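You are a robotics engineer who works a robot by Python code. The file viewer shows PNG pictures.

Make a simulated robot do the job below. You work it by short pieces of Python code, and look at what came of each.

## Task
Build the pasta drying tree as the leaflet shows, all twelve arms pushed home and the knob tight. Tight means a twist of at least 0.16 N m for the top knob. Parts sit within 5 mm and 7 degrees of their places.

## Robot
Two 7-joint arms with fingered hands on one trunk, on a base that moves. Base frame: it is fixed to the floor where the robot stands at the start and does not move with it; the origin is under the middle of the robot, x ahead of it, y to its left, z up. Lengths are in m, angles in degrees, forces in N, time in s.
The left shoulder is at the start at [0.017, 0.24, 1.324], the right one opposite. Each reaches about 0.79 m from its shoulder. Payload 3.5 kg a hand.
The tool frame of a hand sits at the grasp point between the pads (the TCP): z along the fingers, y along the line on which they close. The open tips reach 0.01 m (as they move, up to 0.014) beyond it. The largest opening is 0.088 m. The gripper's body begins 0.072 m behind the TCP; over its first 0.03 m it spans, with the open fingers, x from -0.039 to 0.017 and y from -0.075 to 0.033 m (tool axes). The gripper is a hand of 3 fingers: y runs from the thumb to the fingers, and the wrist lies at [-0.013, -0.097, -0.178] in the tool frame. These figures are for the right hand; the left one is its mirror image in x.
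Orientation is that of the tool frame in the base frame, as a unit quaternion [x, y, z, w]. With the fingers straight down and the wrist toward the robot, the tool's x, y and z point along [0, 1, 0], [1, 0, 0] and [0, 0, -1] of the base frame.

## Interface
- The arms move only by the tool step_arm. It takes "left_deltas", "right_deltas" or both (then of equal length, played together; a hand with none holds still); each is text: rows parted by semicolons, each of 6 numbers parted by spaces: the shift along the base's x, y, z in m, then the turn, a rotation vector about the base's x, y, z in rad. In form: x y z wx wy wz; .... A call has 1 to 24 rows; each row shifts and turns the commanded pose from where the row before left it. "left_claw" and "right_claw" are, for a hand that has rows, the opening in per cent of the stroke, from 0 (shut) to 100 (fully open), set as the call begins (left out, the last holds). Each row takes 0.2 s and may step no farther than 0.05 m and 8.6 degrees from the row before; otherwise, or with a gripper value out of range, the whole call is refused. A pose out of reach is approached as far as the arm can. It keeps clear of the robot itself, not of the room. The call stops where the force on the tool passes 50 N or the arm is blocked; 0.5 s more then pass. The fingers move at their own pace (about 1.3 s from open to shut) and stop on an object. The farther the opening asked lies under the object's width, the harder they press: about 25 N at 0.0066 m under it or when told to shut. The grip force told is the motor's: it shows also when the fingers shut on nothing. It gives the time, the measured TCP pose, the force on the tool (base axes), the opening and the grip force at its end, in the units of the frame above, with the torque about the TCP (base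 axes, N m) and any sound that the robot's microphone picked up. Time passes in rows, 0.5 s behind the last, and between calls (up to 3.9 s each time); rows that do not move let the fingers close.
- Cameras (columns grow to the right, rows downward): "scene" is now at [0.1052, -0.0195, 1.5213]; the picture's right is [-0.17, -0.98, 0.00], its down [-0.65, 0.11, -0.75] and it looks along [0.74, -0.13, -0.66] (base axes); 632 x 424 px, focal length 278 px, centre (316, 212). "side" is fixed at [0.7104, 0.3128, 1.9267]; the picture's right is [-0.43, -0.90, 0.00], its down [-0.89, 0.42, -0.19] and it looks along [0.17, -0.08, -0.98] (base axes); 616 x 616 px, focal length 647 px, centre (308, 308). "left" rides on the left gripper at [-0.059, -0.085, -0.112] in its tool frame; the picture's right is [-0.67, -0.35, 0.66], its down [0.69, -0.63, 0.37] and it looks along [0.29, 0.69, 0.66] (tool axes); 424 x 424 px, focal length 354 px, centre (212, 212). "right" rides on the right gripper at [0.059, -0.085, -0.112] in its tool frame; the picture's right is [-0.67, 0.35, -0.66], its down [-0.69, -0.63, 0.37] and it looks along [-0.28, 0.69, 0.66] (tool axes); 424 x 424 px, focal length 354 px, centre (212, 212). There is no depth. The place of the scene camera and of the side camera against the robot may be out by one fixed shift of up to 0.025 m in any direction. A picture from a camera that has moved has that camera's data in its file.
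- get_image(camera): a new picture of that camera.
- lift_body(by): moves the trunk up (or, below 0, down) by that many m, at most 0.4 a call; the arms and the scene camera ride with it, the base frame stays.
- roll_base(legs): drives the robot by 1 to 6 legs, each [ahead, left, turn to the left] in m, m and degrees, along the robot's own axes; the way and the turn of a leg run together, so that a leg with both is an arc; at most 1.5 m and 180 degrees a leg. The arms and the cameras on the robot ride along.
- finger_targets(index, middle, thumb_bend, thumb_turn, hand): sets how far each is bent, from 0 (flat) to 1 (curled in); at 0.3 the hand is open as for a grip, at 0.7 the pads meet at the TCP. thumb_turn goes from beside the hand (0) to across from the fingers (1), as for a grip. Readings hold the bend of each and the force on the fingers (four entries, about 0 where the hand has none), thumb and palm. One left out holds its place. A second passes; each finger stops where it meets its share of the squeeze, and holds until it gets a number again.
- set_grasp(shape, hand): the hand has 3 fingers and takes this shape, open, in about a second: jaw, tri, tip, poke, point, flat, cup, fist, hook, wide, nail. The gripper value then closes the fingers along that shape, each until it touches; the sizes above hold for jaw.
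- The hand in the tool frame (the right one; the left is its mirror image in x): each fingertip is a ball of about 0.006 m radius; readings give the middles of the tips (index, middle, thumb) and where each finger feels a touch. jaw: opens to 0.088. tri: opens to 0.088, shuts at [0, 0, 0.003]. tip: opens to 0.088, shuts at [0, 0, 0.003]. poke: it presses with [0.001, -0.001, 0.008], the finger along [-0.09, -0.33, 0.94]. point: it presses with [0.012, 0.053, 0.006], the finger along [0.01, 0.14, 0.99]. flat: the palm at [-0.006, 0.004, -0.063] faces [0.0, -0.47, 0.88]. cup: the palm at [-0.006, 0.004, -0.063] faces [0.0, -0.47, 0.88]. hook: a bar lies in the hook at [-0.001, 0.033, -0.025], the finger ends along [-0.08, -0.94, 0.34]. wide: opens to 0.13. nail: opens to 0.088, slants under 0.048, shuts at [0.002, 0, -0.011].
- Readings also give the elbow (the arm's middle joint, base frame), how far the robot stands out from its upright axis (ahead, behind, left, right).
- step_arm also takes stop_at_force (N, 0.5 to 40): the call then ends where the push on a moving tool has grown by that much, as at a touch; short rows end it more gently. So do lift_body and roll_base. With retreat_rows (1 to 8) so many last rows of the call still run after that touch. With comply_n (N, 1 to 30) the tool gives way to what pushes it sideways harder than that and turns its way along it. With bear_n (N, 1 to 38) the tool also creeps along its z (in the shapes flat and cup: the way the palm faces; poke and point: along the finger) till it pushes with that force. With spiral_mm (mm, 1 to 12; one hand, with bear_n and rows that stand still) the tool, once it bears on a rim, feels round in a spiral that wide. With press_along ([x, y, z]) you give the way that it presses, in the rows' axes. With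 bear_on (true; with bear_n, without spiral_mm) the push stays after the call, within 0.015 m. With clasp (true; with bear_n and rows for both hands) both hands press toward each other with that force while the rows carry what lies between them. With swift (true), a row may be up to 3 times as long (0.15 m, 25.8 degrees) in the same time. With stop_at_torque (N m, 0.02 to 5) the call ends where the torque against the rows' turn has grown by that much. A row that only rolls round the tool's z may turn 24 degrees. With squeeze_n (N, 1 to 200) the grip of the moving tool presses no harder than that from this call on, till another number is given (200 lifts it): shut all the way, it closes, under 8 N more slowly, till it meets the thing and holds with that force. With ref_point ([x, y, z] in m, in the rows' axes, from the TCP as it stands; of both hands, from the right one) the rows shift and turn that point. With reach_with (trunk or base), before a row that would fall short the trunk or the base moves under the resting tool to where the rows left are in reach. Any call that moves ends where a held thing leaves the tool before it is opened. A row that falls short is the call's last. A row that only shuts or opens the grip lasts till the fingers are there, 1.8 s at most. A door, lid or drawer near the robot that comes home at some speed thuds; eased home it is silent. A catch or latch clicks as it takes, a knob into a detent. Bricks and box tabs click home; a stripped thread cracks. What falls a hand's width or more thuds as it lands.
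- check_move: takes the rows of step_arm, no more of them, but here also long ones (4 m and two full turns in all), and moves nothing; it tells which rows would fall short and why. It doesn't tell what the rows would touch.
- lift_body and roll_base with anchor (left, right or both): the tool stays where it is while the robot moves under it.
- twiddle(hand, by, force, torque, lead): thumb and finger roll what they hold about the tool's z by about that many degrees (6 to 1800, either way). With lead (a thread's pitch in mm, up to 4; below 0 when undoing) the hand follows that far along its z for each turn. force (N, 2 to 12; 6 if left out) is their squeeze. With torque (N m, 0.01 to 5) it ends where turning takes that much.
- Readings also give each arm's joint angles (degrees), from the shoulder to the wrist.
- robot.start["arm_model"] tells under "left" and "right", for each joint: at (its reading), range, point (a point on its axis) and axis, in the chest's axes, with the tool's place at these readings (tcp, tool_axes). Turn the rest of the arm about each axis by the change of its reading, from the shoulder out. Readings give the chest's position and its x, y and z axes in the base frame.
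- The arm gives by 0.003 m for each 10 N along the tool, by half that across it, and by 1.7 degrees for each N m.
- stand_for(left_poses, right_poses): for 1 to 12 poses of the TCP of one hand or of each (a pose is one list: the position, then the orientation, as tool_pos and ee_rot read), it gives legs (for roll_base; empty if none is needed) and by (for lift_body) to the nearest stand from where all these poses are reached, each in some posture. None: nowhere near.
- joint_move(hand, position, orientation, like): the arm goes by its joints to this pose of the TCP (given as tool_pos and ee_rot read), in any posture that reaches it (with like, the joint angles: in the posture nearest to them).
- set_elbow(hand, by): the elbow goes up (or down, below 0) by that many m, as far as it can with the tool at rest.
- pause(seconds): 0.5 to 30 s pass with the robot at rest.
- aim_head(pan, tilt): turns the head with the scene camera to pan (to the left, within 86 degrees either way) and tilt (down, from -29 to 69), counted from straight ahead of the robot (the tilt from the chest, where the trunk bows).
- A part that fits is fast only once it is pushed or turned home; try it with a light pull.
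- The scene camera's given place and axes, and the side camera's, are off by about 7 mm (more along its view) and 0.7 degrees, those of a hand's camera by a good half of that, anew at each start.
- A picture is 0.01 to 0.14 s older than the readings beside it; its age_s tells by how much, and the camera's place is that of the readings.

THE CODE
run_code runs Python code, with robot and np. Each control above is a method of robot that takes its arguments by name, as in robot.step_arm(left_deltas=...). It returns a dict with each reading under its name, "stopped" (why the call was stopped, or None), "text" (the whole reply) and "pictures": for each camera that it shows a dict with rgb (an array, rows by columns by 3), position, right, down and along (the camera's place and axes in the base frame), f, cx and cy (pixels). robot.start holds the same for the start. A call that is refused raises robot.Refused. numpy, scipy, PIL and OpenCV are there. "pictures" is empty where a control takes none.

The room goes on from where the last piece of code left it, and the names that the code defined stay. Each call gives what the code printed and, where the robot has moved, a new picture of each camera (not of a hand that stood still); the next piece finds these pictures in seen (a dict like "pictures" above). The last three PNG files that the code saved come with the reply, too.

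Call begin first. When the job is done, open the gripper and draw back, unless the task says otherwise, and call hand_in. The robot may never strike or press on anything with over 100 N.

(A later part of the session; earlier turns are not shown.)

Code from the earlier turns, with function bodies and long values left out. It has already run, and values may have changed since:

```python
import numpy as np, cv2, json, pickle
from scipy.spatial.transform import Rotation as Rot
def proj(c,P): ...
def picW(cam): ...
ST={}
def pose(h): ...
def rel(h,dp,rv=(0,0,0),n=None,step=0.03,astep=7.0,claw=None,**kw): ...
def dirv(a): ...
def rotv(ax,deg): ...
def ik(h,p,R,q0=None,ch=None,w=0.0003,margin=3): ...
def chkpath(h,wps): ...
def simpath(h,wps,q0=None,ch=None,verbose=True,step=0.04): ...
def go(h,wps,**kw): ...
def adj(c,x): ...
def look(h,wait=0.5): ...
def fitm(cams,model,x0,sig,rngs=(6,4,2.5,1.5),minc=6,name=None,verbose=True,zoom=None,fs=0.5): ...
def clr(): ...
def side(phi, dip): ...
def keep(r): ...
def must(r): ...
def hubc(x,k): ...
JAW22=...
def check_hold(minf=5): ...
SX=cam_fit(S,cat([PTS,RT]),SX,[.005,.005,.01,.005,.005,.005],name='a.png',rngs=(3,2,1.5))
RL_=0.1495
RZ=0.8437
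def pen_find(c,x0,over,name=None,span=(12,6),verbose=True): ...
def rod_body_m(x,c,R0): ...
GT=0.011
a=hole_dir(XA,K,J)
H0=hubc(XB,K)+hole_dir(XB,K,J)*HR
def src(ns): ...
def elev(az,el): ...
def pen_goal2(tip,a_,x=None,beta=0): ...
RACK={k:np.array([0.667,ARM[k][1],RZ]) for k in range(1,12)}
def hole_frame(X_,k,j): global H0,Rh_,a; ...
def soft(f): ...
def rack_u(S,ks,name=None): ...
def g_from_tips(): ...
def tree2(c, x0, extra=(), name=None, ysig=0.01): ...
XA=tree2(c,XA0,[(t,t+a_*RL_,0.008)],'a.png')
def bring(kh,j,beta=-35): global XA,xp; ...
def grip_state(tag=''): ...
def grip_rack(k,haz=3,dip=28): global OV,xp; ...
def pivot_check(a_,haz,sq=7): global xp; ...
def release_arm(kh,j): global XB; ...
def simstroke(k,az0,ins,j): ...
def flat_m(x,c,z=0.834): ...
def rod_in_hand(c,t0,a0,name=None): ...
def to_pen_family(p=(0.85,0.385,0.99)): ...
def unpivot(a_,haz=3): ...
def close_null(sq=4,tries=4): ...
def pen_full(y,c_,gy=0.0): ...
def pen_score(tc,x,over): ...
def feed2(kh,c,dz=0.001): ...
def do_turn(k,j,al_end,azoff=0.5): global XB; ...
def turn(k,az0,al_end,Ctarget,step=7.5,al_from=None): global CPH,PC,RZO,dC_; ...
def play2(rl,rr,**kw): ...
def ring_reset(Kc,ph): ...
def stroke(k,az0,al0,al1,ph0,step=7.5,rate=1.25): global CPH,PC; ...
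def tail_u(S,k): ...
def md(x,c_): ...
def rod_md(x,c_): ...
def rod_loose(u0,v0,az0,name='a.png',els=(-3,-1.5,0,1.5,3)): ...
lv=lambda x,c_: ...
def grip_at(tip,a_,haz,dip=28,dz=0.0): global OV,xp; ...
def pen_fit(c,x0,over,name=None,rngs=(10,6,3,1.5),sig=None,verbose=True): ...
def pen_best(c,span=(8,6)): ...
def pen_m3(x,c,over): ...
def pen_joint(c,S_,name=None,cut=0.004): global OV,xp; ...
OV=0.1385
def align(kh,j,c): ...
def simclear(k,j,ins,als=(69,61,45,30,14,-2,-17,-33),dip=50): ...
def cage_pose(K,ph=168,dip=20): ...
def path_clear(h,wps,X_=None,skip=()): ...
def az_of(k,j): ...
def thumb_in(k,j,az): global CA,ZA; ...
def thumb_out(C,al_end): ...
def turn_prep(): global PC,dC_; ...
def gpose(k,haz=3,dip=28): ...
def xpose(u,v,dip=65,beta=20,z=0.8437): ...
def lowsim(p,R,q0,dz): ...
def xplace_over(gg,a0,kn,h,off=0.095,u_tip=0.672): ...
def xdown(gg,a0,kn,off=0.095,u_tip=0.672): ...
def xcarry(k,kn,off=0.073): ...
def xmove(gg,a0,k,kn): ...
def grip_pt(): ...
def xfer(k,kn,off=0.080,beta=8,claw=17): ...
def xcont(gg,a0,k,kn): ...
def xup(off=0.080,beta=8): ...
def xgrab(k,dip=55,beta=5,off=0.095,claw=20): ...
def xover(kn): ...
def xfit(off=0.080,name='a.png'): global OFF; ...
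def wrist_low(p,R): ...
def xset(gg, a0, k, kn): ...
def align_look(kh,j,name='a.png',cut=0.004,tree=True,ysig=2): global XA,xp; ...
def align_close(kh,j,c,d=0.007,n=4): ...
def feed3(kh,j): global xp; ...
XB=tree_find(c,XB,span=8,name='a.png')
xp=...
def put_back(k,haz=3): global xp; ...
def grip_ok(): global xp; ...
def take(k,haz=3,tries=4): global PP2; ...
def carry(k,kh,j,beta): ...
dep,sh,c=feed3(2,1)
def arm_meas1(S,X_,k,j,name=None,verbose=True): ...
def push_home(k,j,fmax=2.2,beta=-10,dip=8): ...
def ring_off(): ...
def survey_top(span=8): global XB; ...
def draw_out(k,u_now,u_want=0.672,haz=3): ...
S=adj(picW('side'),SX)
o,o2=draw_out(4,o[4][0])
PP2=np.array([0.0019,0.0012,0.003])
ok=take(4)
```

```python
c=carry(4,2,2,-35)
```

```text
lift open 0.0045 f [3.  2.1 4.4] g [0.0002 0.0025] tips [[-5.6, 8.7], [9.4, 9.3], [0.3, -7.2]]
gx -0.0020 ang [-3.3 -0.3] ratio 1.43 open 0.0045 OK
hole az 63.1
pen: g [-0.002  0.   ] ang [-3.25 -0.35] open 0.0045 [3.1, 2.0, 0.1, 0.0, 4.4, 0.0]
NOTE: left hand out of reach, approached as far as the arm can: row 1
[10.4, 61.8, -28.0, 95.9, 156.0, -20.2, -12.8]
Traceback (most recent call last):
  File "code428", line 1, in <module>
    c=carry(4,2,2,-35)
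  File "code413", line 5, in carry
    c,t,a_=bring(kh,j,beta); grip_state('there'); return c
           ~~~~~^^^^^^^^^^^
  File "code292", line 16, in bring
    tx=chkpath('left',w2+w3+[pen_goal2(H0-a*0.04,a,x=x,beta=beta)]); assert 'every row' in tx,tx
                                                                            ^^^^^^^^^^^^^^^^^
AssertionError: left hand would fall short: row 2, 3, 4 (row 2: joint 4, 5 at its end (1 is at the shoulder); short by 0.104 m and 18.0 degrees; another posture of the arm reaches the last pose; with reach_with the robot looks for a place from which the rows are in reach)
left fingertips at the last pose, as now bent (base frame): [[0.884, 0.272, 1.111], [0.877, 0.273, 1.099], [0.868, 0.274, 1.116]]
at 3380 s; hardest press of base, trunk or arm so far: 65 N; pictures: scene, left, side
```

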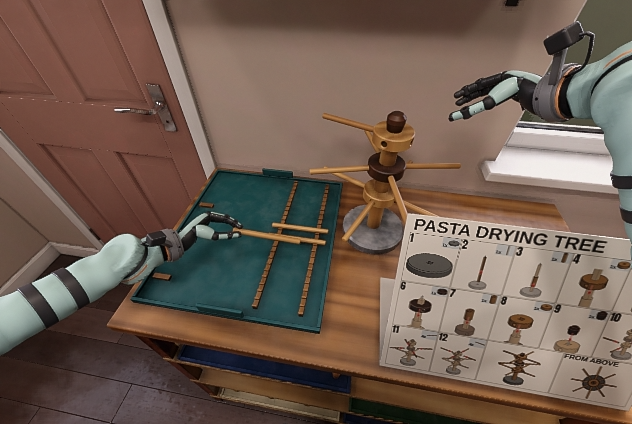

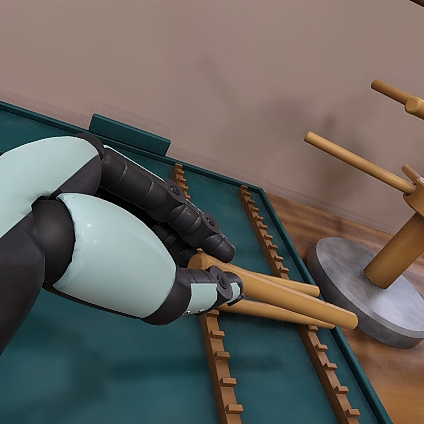

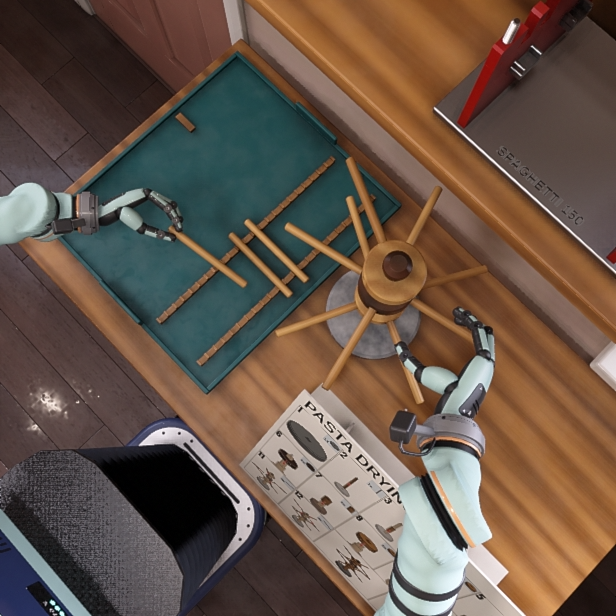

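```python
print(src(['simpath','chkpath','ik','pen_goal2','path_clear','clr','go','jmove']))
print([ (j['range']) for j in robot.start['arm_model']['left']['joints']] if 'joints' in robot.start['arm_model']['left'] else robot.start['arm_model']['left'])
print(ST['left_elbow'],pose('left'),xp)
```

```text
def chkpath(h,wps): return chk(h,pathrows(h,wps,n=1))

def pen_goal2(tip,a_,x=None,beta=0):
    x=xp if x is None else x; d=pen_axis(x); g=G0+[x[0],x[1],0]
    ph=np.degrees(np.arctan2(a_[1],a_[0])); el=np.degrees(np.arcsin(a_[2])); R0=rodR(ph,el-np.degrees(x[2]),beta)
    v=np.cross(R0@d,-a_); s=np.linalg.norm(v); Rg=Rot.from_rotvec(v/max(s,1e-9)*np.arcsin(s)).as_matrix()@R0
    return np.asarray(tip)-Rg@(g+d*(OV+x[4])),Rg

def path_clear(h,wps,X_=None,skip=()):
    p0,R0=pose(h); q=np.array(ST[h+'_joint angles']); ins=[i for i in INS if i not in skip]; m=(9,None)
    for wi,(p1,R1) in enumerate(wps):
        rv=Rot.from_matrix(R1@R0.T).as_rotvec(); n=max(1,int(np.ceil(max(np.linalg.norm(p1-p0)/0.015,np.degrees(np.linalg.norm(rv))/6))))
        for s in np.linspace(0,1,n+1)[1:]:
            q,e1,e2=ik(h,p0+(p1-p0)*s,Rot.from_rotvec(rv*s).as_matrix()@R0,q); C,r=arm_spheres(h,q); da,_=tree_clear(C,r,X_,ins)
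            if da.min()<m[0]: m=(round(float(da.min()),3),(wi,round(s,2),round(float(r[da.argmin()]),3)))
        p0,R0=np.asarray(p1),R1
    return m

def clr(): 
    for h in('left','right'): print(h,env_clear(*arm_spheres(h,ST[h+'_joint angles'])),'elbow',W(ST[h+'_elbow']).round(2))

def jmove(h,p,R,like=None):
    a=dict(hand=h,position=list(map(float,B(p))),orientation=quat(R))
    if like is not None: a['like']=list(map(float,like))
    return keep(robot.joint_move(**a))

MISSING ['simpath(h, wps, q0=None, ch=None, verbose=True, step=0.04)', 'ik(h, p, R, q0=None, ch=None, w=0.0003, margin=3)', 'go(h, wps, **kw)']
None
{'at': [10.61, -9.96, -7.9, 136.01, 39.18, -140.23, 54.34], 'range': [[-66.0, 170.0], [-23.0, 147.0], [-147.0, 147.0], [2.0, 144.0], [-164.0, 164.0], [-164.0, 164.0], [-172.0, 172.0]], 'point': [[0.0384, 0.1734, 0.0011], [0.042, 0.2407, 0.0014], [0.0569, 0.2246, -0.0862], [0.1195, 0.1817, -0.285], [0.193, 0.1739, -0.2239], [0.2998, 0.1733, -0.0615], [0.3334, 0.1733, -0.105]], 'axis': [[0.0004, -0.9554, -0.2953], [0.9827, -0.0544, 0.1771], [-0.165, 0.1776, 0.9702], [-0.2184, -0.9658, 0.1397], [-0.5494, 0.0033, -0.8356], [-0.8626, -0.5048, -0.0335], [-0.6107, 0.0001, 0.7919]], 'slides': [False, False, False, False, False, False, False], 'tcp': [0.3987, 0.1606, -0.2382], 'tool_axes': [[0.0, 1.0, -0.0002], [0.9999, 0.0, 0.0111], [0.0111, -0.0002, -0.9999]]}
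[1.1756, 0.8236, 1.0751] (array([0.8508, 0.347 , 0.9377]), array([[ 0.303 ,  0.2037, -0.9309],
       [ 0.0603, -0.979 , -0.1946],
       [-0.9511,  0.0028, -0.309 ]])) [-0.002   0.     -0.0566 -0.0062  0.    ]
at 3380 s; hardest press of base, trunk or arm so far: 65 N; pictures: none, as the robot has not moved
```

```python
kh,j,beta=2,2,-35
hole_frame(XB,kh,j); az=63.1; x=xp.copy(); x[2]=0; x[3]=0; z=H0[2]; da=-12
w2=[pen_goal2([0.715,0.315,z+0.008],elev(min(36,az+8),2),x=x,beta=beta*0.4)]
w3=[pen_goal2(hubc(XB,kh)+dirv(az+da)*0.11+[0,0,0.004],elev(az+da*0.8,0),x=x,beta=beta*0.8),pen_goal2(H0+a*0.032,a,x=x,beta=beta)]
w4=[pen_goal2(H0-a*0.04,a,x=x,beta=beta)]
print(H0,[w[0].round(3) for w in w2+w3+w4])
simpath('left',w2+w3+w4)
for w in w2+w3+w4:
    for q0 in ([10,62,-28,96,156,-20,-13],[25,80,-45,110,130,-15,0],[40,100,-60,110,100,-15,20],[10,62,-28,96,-24,20,167]):
        q,e1,e2=ik('left',w[0],w[1],np.array(q0,float)); print(np.round(q),round(e1,4),round(e2,2))
    print()
print(chkpath('left',w2))
```

```text
[0.5695 0.2274 1.1109] [array([0.83 , 0.398, 1.124]), array([0.705, 0.392, 1.115]), array([0.648, 0.382, 1.111]), array([0.616, 0.318, 1.111])]
   [0.83  0.398 1.124] [ -2.  82. -12. 141. 161.  39.  -5.] err 0.000 0.0 {'counter': 0.14, 'wall': 0.335, 'shelf': 0.318, 'leaf': 0.287, 'tray': 0.107, 'post': 0.272} elbow [1.12 0.78 1.18]
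   [0.705 0.392 1.115] [ -2. -20. -18. 141. 138.  72. -93.] err 0.007 3.7 {'counter': 0.183, 'wall': 0.373, 'shelf': 0.322, 'leaf': 0.151, 'tray': 0.197, 'post': 0.174} elbow [0.71 0.8  0.94]
   [0.648 0.382 1.111] [  5. -20. -31. 134. 111.  87. -76.] err 0.000 0.0 {'counter': 0.197, 'wall': 0.389, 'shelf': 0.326, 'leaf': 0.102, 'tray': 0.206, 'post': 0.14} elbow [0.7  0.77 0.95]
   [0.616 0.318 1.111] [ 19. -20. -24. 118. 113.  86. -68.] err 0.000 0.0 {'counter': 0.155, 'wall': 0.324, 'shelf': 0.287, 'leaf': 0.074, 'tray': 0.177, 'post': 0.07} elbow [0.7  0.71 0.96]
[ -2.  82. -12. 141. 161.  39.  -5.] 0.0 0.04
[  4.  90. -22. 141. 150.  41.   9.] 0.0001 0.12
[  7.  93. -26. 141. 147.  42.  14.] 0.0003 0.36
[ -5.  69.  -4. 140.  18. -39. 169.] 0.0 0.06

[ -2. -20. -18. 141. 138.  72. -93.] 0.0071 3.74
[ -2. -20. -18. 141. 138.  72. -93.] 0.0071 3.74
[ -2. -20. -18. 141. 138.  72. -93.] 0.0071 3.75
[ -2. -20. -18. 141.  -2. -72. 126.] 0.007 3.7

[  4. -20. -31. 134. 111.  87. -75.] 0.0 0.11
[ 13.  -8. -34. 134. 108. 100. -70.] 0.0001 0.12
[ 86.  41. -92. 137. 136. 144.  -4.] 0.0001 0.13
[  5. -20. -31. 134. -18. -87. 155.] 0.0 0.07

[ 19. -20. -24. 118. 113.  86. -68.] 0.0 0.09
[ 32.   3. -35. 119. 114. 108. -56.] 0.0 0.1
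[ 72.  35. -74. 121. 138. 129. -13.] 0.0001 0.1
[ 18. -20. -24. 118. -18. -86. 162.] 0.0 0.07

every row is in reach
left fingertips at the last pose, as now bent (base frame): [[1.058, 0.412, 1.128], [1.056, 0.414, 1.114], [1.044, 0.422, 1.127]]
at 3380 s; hardest press of base, trunk or arm so far: 65 N; pictures: scene, side
```

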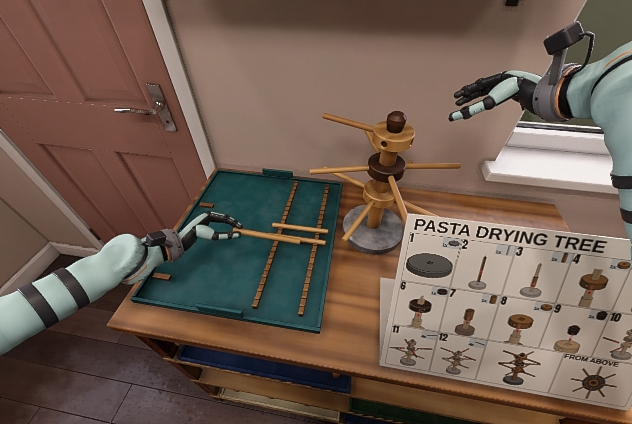

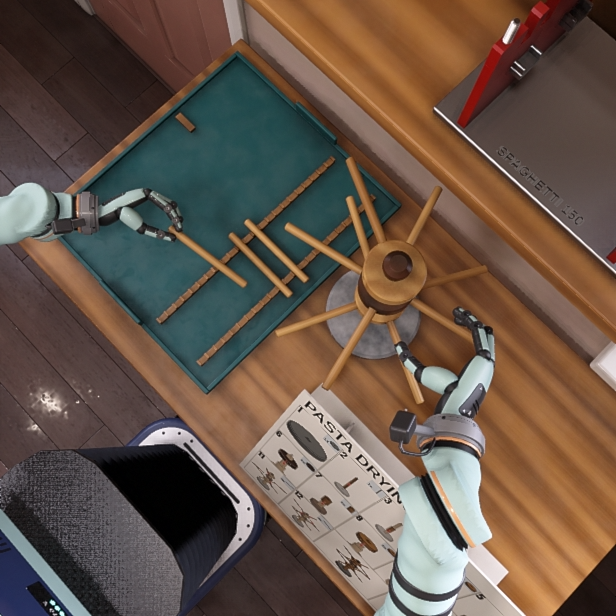

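```python
print(hubc(XB,0),hubc(XB,1),hubc(XB,2),ST['chest_position'] if 'chest_position' in ST else [k for k in ST if 'chest' in k])
def route(az,beta,r2=0.205,az2=24,mids=((0.09,36,0.6),(0.068,52,0.85))):
    z=H0[2]; hc=hubc(XB,2)
    w2=[pen_goal2(np.r_[(hc+dirv(az2)*r2)[:2],z+0.008],elev(az2,2),x=x,beta=beta*0.3)]
    w3=[pen_goal2(hc+dirv(am)*rm+[0,0,0.005],elev(am,0),x=x,beta=beta*bm) for rm,am,bm in mids]+[pen_goal2(H0+a*0.032,a,x=x,beta=beta)]
    return w2,w3,[pen_goal2(H0-a*0.04,a,x=x,beta=beta)]
for beta in (-35,-25):
  w2,w3,w4=route(63,beta)
  simpath('left',w2+w3+w4); print(chkpath('left',w2+w3+w4)[:260]); print(path_clear('left',w2+w3))
```

```text
[0.5517 0.192  0.9599] [0.5516 0.192  1.0354] [0.5516 0.1921 1.1109] ['chest position', 'chest axes']
   [0.868 0.333 1.124] [ 10.  83. -19. 117. 161.   3.  13.] err 0.000 0.0 {'counter': 0.14, 'wall': 0.311, 'shelf': 0.283, 'leaf': 0.318, 'tray': 0.106, 'post': 0.276} elbow [1.12 0.75 1.18]
   [0.739 0.328 1.116] [ 42.  71. -51. 132. 161.  57.  -6.] err 0.000 0.0 {'counter': 0.249, 'wall': 0.312, 'shelf': 0.288, 'leaf': 0.191, 'tray': 0.215, 'post': 0.164} elbow [1.08 0.65 1.16]
   [0.681 0.357 1.116] [ 53.  51. -61. 138. 141. 109. -20.] err 0.000 0.1 {'counter': 0.239, 'wall': 0.355, 'shelf': 0.313, 'leaf': 0.131, 'tray': 0.214, 'post': 0.14} elbow [1.   0.57 1.12]
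   [0.648 0.382 1.111] [ 69.  39. -76. 136. 120. 150. -26.] err 0.000 0.1 {'counter': 0.24, 'wall': 0.389, 'shelf': 0.326, 'leaf': 0.102, 'tray': 0.206, 'post': 0.139} elbow [0.93 0.51 1.15]
   [0.616 0.318 1.111] [ 66.  33. -68. 121. 132. 130. -21.] err 0.000 0.0 {'counter': 0.24, 'wall': 0.324, 'shelf': 0.287, 'leaf': 0.074, 'tray': 0.206, 'post': 0.07} elbow [0.9  0.51 1.13]
every row is in reach
left fingertips at the last pose, as now bent (base frame): [[0.884, 0.272, 1.111], [0.877, 0.273, 1.099], [0.868, 0.274, 1.116]]
(0.086, (2, np.float64(0.4), 0.016))
   [0.868 0.333 1.124] [  9.  80. -17. 117. 161.   3.   8.] err 0.000 0.0 {'counter': 0.139, 'wall': 0.31, 'shelf': 0.28, 'leaf': 0.318, 'tray': 0.105, 'post': 0.276} elbow [1.12 0.75 1.17]
   [0.739 0.328 1.116] [ 34.  65. -43. 132. 158.  56. -16.] err 0.000 0.0 {'counter': 0.247, 'wall': 0.311, 'shelf': 0.285, 'leaf': 0.189, 'tray': 0.214, 'post': 0.164} elbow [1.07 0.66 1.12]
   [0.681 0.357 1.116] [ 41.  43. -52. 137. 131. 106. -37.] err 0.000 0.1 {'counter': 0.182, 'wall': 0.353, 'shelf': 0.315, 'leaf': 0.127, 'tray': 0.171, 'post': 0.141} elbow [0.99 0.6  1.06]
   [0.648 0.382 1.111] [ 36.  21. -52. 134. 101. 129. -59.] err 0.000 0.0 {'counter': 0.122, 'wall': 0.387, 'shelf': 0.332, 'leaf': 0.097, 'tray': 0.124, 'post': 0.14} elbow [0.89 0.61 0.99]
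   [0.616 0.318 1.111] [ 43.  17. -49. 119. 112. 119. -50.] err 0.000 0.0 {'counter': 0.133, 'wall': 0.323, 'shelf': 0.295, 'leaf': 0.067, 'tray': 0.121, 'post': 0.071} elbow [0.86 0.58 1.01]
every row is in reach
left fingertips at the last pose, as now bent (base frame): [[0.884, 0.272, 1.113], [0.879, 0.272, 1.1], [0.867, 0.274, 1.115]]
(0.089, (2, np.float64(0.4), 0.016))
at 3380 s; hardest press of base, trunk or arm so far: 65 N; pictures: scene, side
```

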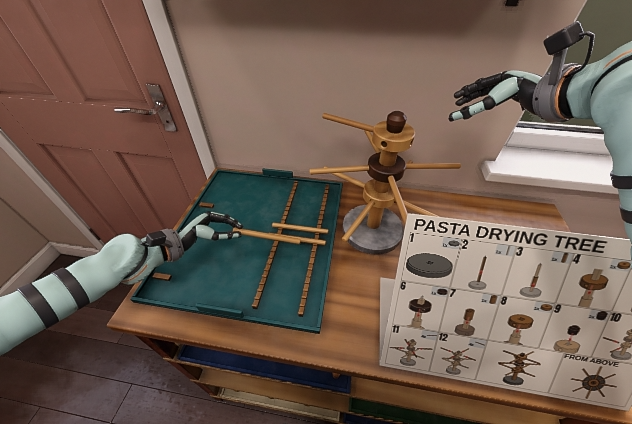

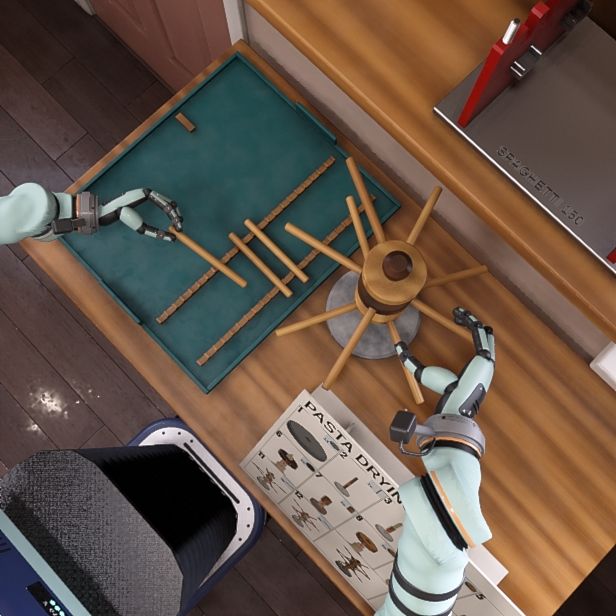

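```python
def bring_top(kh,j,beta=-35):
    global XA,xp,x
    hole_frame(XB,kh,j); az=np.degrees(np.arctan2(a[1],a[0])); x=xp.copy(); x[2]=0; x[3]=0
    w2,w3,w4=route(az,beta)
    tx=chkpath('left',w2+w3+w4); assert 'every row' in tx,tx
    must(go('left',w2,step=0.015,astep=4,stop_at_force=4)); check_hold(3); print(ST['left_joint angles'])
    c=look('left'); xp=pen_find(c,np.r_[xp[:2],np.radians(0),0,0],OV,None,span=(14,6)); assert abs(np.degrees(xp[2]))<14
    tx=chkpath('left',w3+w4); assert 'every row' in tx,tx
    must(go('left',w3,step=0.015,astep=4,stop_at_force=4)); check_hold(3); print(ST['left_joint angles']); clr()
    XA=XB.copy(); return align_look(kh,j)
c,t,a_=bring_top(2,2,-35); grip_state('there')
```

```text
[11.0, 84.1, -20.4, 117.3, 148.0, 4.2, 26.1]
pen: g [-0.0008  0.    ] ang [1.7  0.31] open 0.004 [3.8, 3.8, 0.0, 0.0, 4.4, 0.0]
[67.6, 39.0, -74.7, 136.6, 118.6, 149.9, -28.5]
left {'counter': 0.244, 'wall': 0.388, 'shelf': 0.323, 'leaf': 0.104, 'tray': 0.21, 'post': 0.139} elbow [0.93 0.52 1.14]
right {'counter': 0.214, 'wall': 0.209, 'shelf': 0.132, 'leaf': 0.085, 'tray': 0.376, 'post': 0.069} elbow [0.22 0.54 1.09]
tree [   0.5521    0.1932   -0.0018    0.0038   -0.0044 -475.3873]
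pen [-0.  0.] [ 5.34 -1.61] OV 0.1379 | tip [ 0.0327  0.0092 -0.0082] axis [ 0.993 -0.102  0.057] [3.6, 6.4, 0.1, 0.1, 6.1, 0.0]
there open 0.0051 f [3.6 6.4 6.1] g [0.0012 0.002 ] tips [[-5.0, 7.0], [8.9, 9.7], [-0.2, -6.9]]
at 3399 s; hardest press of base, trunk or arm so far: 65 N; pictures: scene, left, side, a.png, b.png
```

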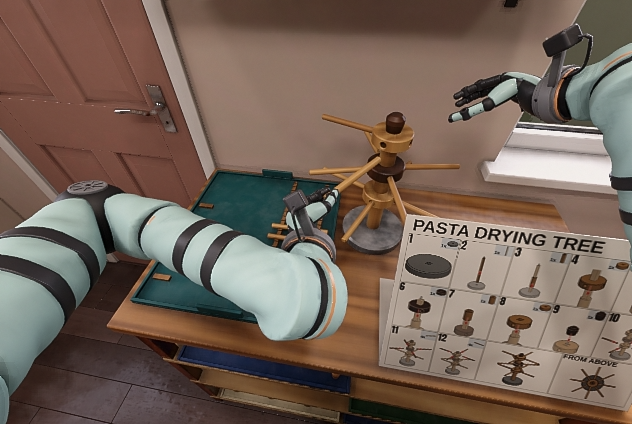

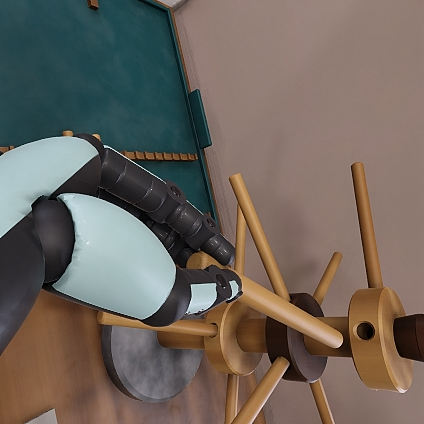

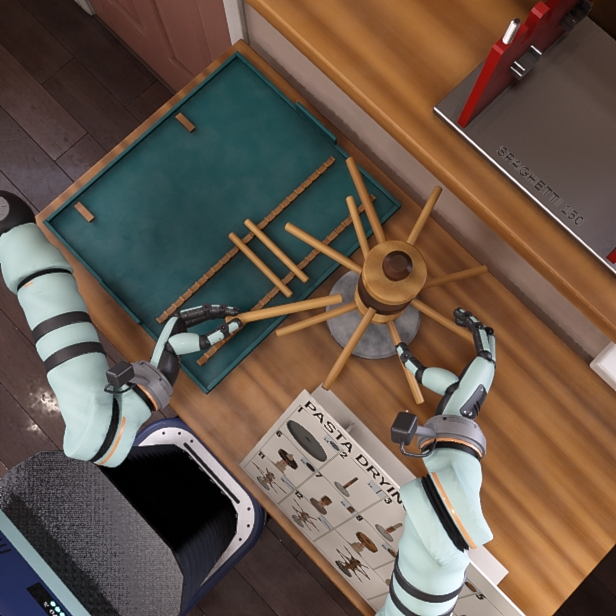

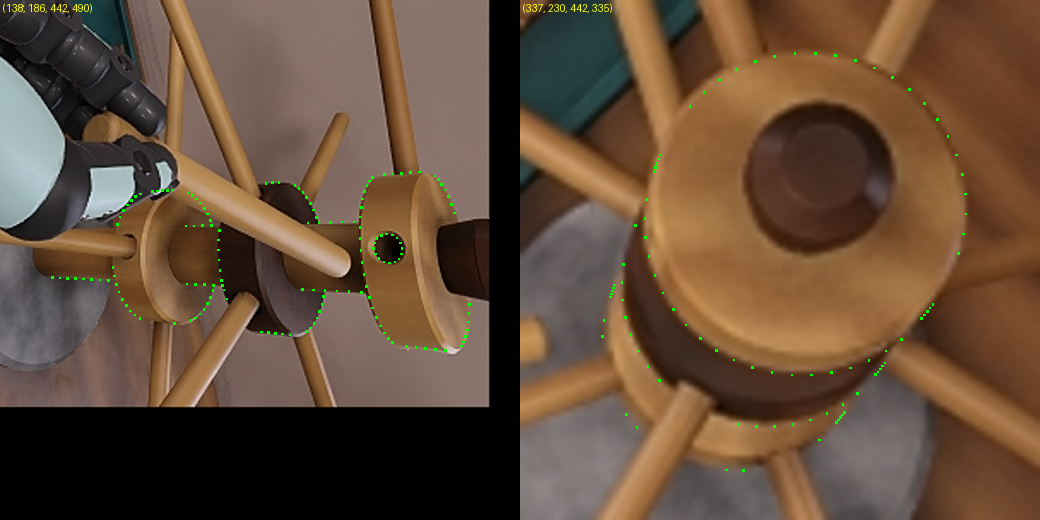

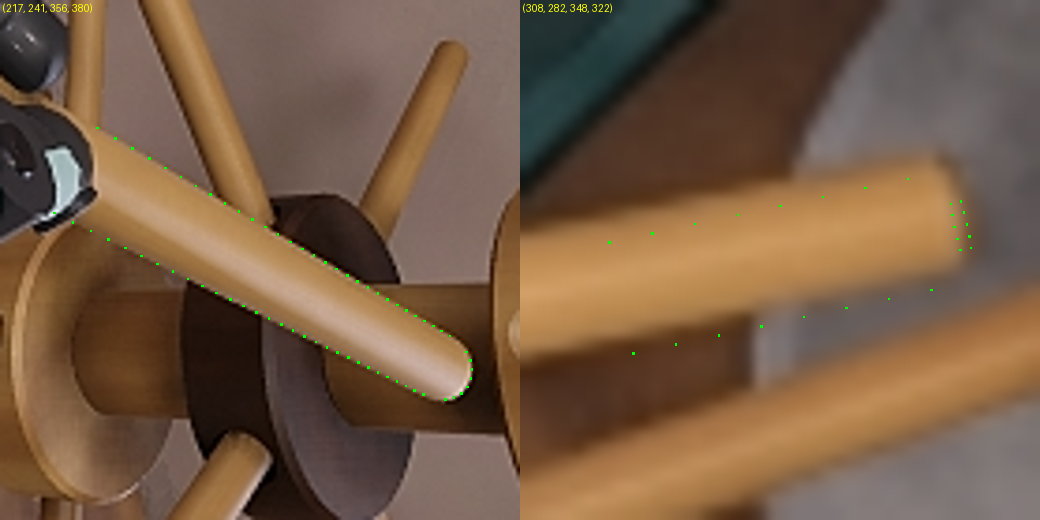

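```python
c=align(2,2,c); c=align_close(2,2,c,d=0.008,n=2); grip_state(); clr()
```

```text
tree [   0.5519    0.1934   -0.0018    0.0025   -0.0054 -475.3874]
pen [-0.0002  0.    ] [ 4.84 -1.56] OV 0.1372 | tip [ 0.0166 -0.0014  0.0014] axis [ 1.     0.009 -0.009] [2.8, 6.2, 0.0, 0.0, 6.0, 0.0]
tree [   0.5522    0.1933   -0.0018    0.0034   -0.0059 -475.3878]
pen [-0.0002  0.    ] [ 4.88 -1.53] OV 0.1375 | tip [0.012  0.0005 0.0002] axis [ 1.     0.001 -0.002] [2.7, 6.3, 0.1, 0.1, 6.0, 0.0]
tree [   0.5522    0.1933   -0.0022    0.0025   -0.0064 -475.3878]
pen [-0.0002  0.    ] [ 4.94 -1.47] OV 0.1380 | tip [ 0.0076  0.0001 -0.0001] axis [1.    0.001 0.009] [2.7, 6.3, 0.1, 0.0, 6.0, 0.1]
 open 0.0061 f [2.7 6.3 6. ] g [0.0007 0.0023] tips [[-5.9, 6.8], [8.9, 9.7], [-0.2, -6.9]]
left {'counter': 0.241, 'wall': 0.371, 'shelf': 0.31, 'leaf': 0.084, 'tray': 0.207, 'post': 0.116} elbow [0.9  0.5  1.16]
right {'counter': 0.212, 'wall': 0.209, 'shelf': 0.132, 'leaf': 0.083, 'tray': 0.376, 'post': 0.069} elbow [0.23 0.54 1.1 ]
at 3406 s; hardest press of base, trunk or arm so far: 65 N; pictures: scene, left, side, a.png, b.png
```

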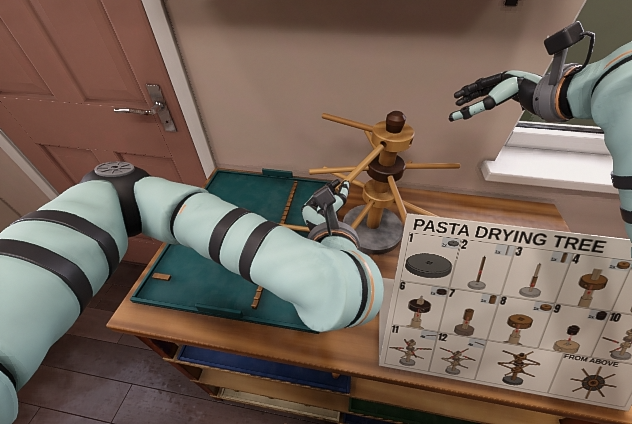

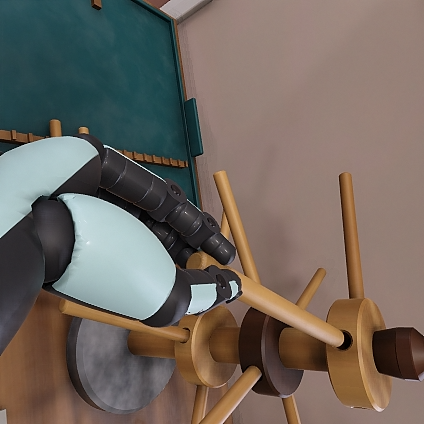

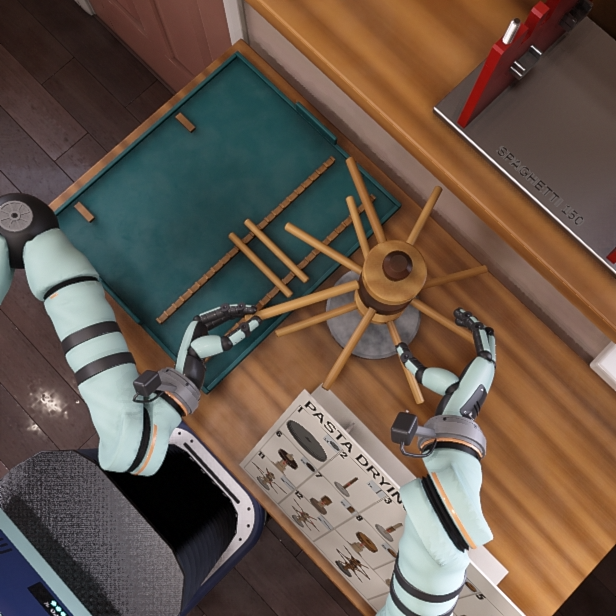

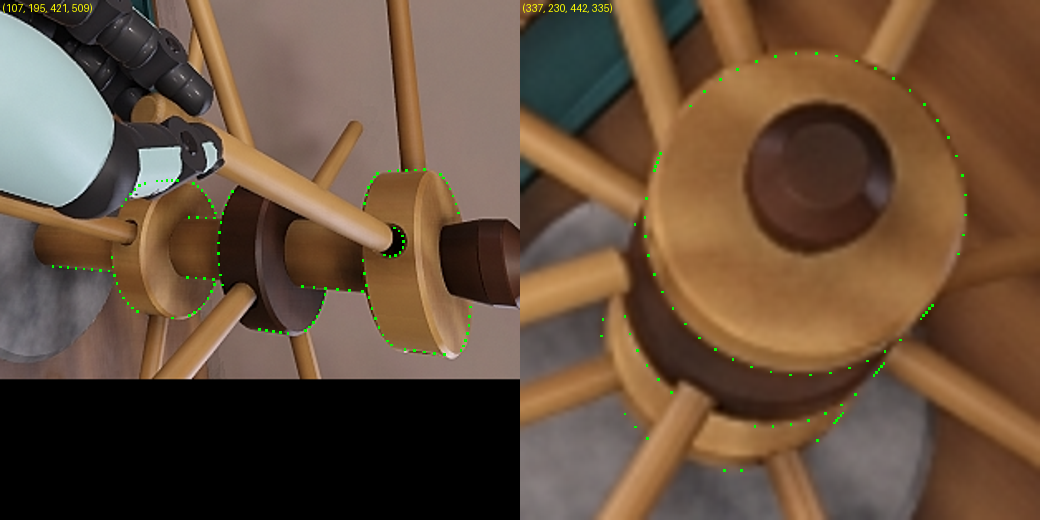

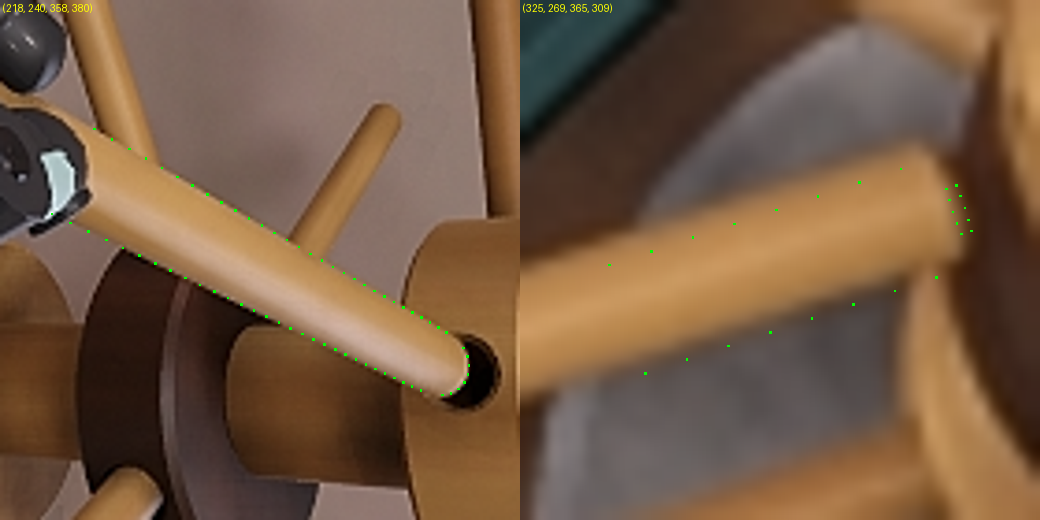

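```python
dep,sh,c=feed3(2,2); print(dep,sh); grip_state(); clr()
```

```text
tip [ 0.0076  0.0002 -0.0001]
depth 1.3 hub shift [-8.  -0.3  1.4] F [-0.3  0.4  0.4] [2.8, 6.1, 0.0, 0.0, 5.9, 0.0]
Traceback (most recent call last):
  File "code434", line 1, in <module>
    dep,sh,c=feed3(2,2); print(dep,sh); grip_state(); clr()
             ~~~~~^^^^^
  File "code406", line 6, in feed3
    assert not r['stopped'] and dep>0.0045, 'not entered'
           ^^^^^^^^^^^^^^^^^^^^^^^^^^^^^^^
AssertionError: not entered
at 3409 s; hardest press of base, trunk or arm so far: 65 N; pictures: scene, left, side
```

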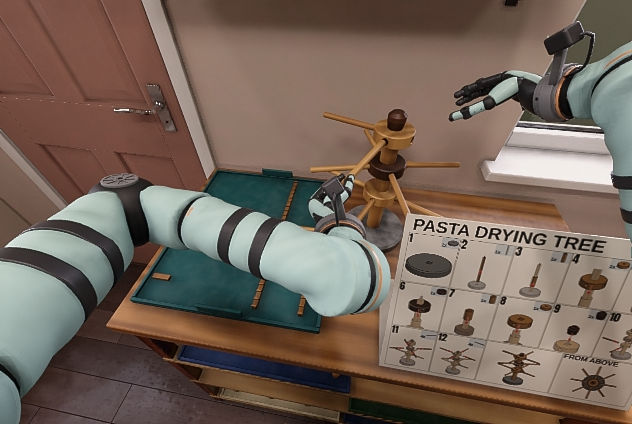

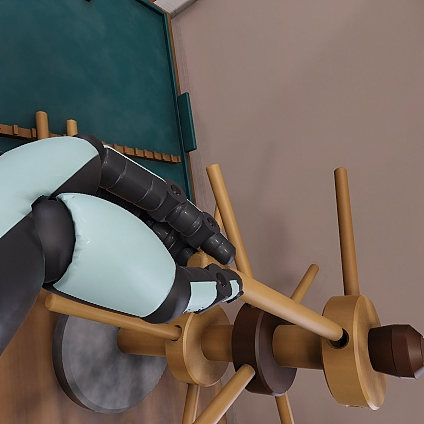

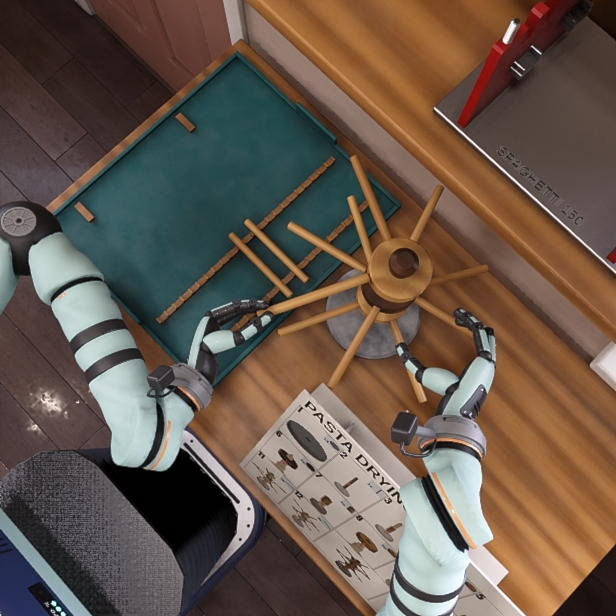

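```python
from PIL import Image
im=Image.fromarray(seen['left']['rgb']).crop((300,295,380,375)).resize((640,640),Image.BICUBIC)
im2=Image.fromarray(seen['side']['rgb']).crop((330,240,410,320)).resize((640,640),Image.BICUBIC)
o=Image.new('RGB',(1280,640)); o.paste(im,(0,0)); o.paste(im2,(640,0)); o.save('c.png')
print(src(['align_look','depth_now','hole_frame']))
```

```text
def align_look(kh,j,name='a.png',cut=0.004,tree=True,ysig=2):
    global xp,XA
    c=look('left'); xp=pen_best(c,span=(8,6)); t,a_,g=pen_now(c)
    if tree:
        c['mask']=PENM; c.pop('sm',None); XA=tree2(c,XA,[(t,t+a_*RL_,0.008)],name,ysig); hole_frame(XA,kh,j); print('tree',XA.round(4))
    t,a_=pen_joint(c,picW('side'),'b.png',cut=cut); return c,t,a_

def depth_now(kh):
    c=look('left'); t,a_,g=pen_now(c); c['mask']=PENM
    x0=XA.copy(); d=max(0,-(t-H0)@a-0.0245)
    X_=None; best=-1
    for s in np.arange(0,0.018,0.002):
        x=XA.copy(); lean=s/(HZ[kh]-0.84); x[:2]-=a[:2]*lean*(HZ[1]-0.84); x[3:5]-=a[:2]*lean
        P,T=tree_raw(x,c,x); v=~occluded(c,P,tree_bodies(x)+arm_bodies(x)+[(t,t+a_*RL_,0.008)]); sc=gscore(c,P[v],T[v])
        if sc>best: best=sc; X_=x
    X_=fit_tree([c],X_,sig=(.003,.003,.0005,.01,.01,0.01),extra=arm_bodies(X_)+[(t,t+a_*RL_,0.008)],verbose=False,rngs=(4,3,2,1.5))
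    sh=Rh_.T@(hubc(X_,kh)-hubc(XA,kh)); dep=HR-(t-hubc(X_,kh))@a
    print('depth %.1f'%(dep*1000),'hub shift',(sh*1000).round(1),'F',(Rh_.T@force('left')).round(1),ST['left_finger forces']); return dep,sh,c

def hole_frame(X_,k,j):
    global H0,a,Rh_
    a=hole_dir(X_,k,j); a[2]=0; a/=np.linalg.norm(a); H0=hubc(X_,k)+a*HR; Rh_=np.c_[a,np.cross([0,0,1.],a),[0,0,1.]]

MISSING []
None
at 3409 s; hardest press of base, trunk or arm so far: 65 N; pictures: c.png
```

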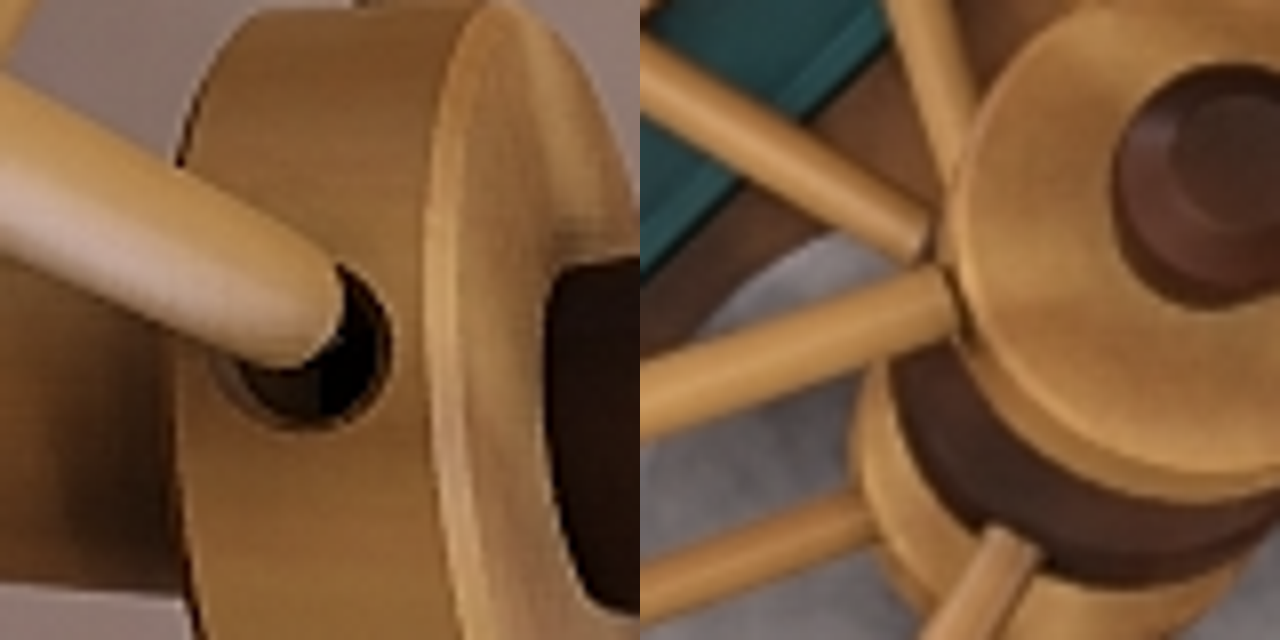

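```python
print(src(['pen_joint','tree2','move_pen','pen_best','pen_now']))
must(rel('left',a*0.015,n=7,stop_at_force=3)); keep(robot.pause(seconds=1)); c,t,a_=align_look(2,2,ysig=2)
def zoomhole(c,name='c.png',w=36):
    S=picW('side'); u=proj(c,H0[None])[0] if 'proj' in globals() else None
    us=proj(adj(S,SX),H0[None])[0]
    im=Image.fromarray(c['rgb']).crop((int(u[0])-w,int(u[1])-w,int(u[0])+w,int(u[1])+w)).resize((648,648),Image.BICUBIC)
    im2=Image.fromarray(S['rgb']).crop((int(us[0])-w,int(us[1])-w,int(us[0])+w,int(us[1])+w)).resize((648,648),Image.BICUBIC)
    o=Image.new('RGB',(1296,648)); o.paste(im,(0,0)); o.paste(im2,(648,0)); o.save(name); print(u,us)
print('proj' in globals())
zoomhole(c)
```

```text
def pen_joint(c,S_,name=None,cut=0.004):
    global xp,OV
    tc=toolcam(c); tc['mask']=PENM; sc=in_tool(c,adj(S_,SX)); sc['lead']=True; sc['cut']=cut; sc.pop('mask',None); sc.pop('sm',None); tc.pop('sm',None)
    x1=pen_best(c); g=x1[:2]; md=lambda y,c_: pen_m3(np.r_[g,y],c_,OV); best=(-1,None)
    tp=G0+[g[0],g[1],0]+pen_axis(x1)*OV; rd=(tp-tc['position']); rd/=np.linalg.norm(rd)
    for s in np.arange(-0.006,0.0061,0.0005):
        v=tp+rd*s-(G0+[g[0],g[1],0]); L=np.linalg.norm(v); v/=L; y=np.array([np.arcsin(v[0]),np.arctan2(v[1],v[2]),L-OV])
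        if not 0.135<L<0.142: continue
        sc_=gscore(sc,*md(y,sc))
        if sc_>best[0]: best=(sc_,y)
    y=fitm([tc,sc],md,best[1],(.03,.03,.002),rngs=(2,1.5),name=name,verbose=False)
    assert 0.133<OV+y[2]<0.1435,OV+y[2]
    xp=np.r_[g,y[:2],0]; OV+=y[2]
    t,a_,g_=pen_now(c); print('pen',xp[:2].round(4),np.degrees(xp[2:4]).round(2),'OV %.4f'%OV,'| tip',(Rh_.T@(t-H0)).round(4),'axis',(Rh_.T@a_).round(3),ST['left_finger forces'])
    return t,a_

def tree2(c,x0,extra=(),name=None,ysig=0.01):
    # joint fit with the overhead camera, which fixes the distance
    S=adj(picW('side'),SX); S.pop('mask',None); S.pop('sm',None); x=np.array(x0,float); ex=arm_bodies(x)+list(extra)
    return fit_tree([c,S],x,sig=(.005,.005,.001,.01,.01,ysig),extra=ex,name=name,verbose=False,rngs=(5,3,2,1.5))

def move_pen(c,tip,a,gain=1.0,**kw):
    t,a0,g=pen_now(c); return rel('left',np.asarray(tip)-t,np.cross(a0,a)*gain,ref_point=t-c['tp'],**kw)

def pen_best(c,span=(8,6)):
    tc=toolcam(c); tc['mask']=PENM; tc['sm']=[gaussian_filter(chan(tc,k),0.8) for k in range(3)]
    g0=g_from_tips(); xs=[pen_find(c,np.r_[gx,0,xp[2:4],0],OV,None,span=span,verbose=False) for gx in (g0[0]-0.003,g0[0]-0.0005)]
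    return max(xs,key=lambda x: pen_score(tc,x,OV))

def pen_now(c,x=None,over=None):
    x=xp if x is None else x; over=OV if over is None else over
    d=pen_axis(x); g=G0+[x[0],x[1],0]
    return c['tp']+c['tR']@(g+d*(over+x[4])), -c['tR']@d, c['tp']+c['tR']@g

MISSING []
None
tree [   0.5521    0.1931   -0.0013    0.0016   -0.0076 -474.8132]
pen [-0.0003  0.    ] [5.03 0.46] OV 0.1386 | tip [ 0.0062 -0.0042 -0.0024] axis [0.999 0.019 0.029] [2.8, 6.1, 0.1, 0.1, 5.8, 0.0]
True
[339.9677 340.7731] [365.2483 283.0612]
at 3412 s; hardest press of base, trunk or arm so far: 65 N; pictures: scene, left, side, a.png, b.png, c.png
```

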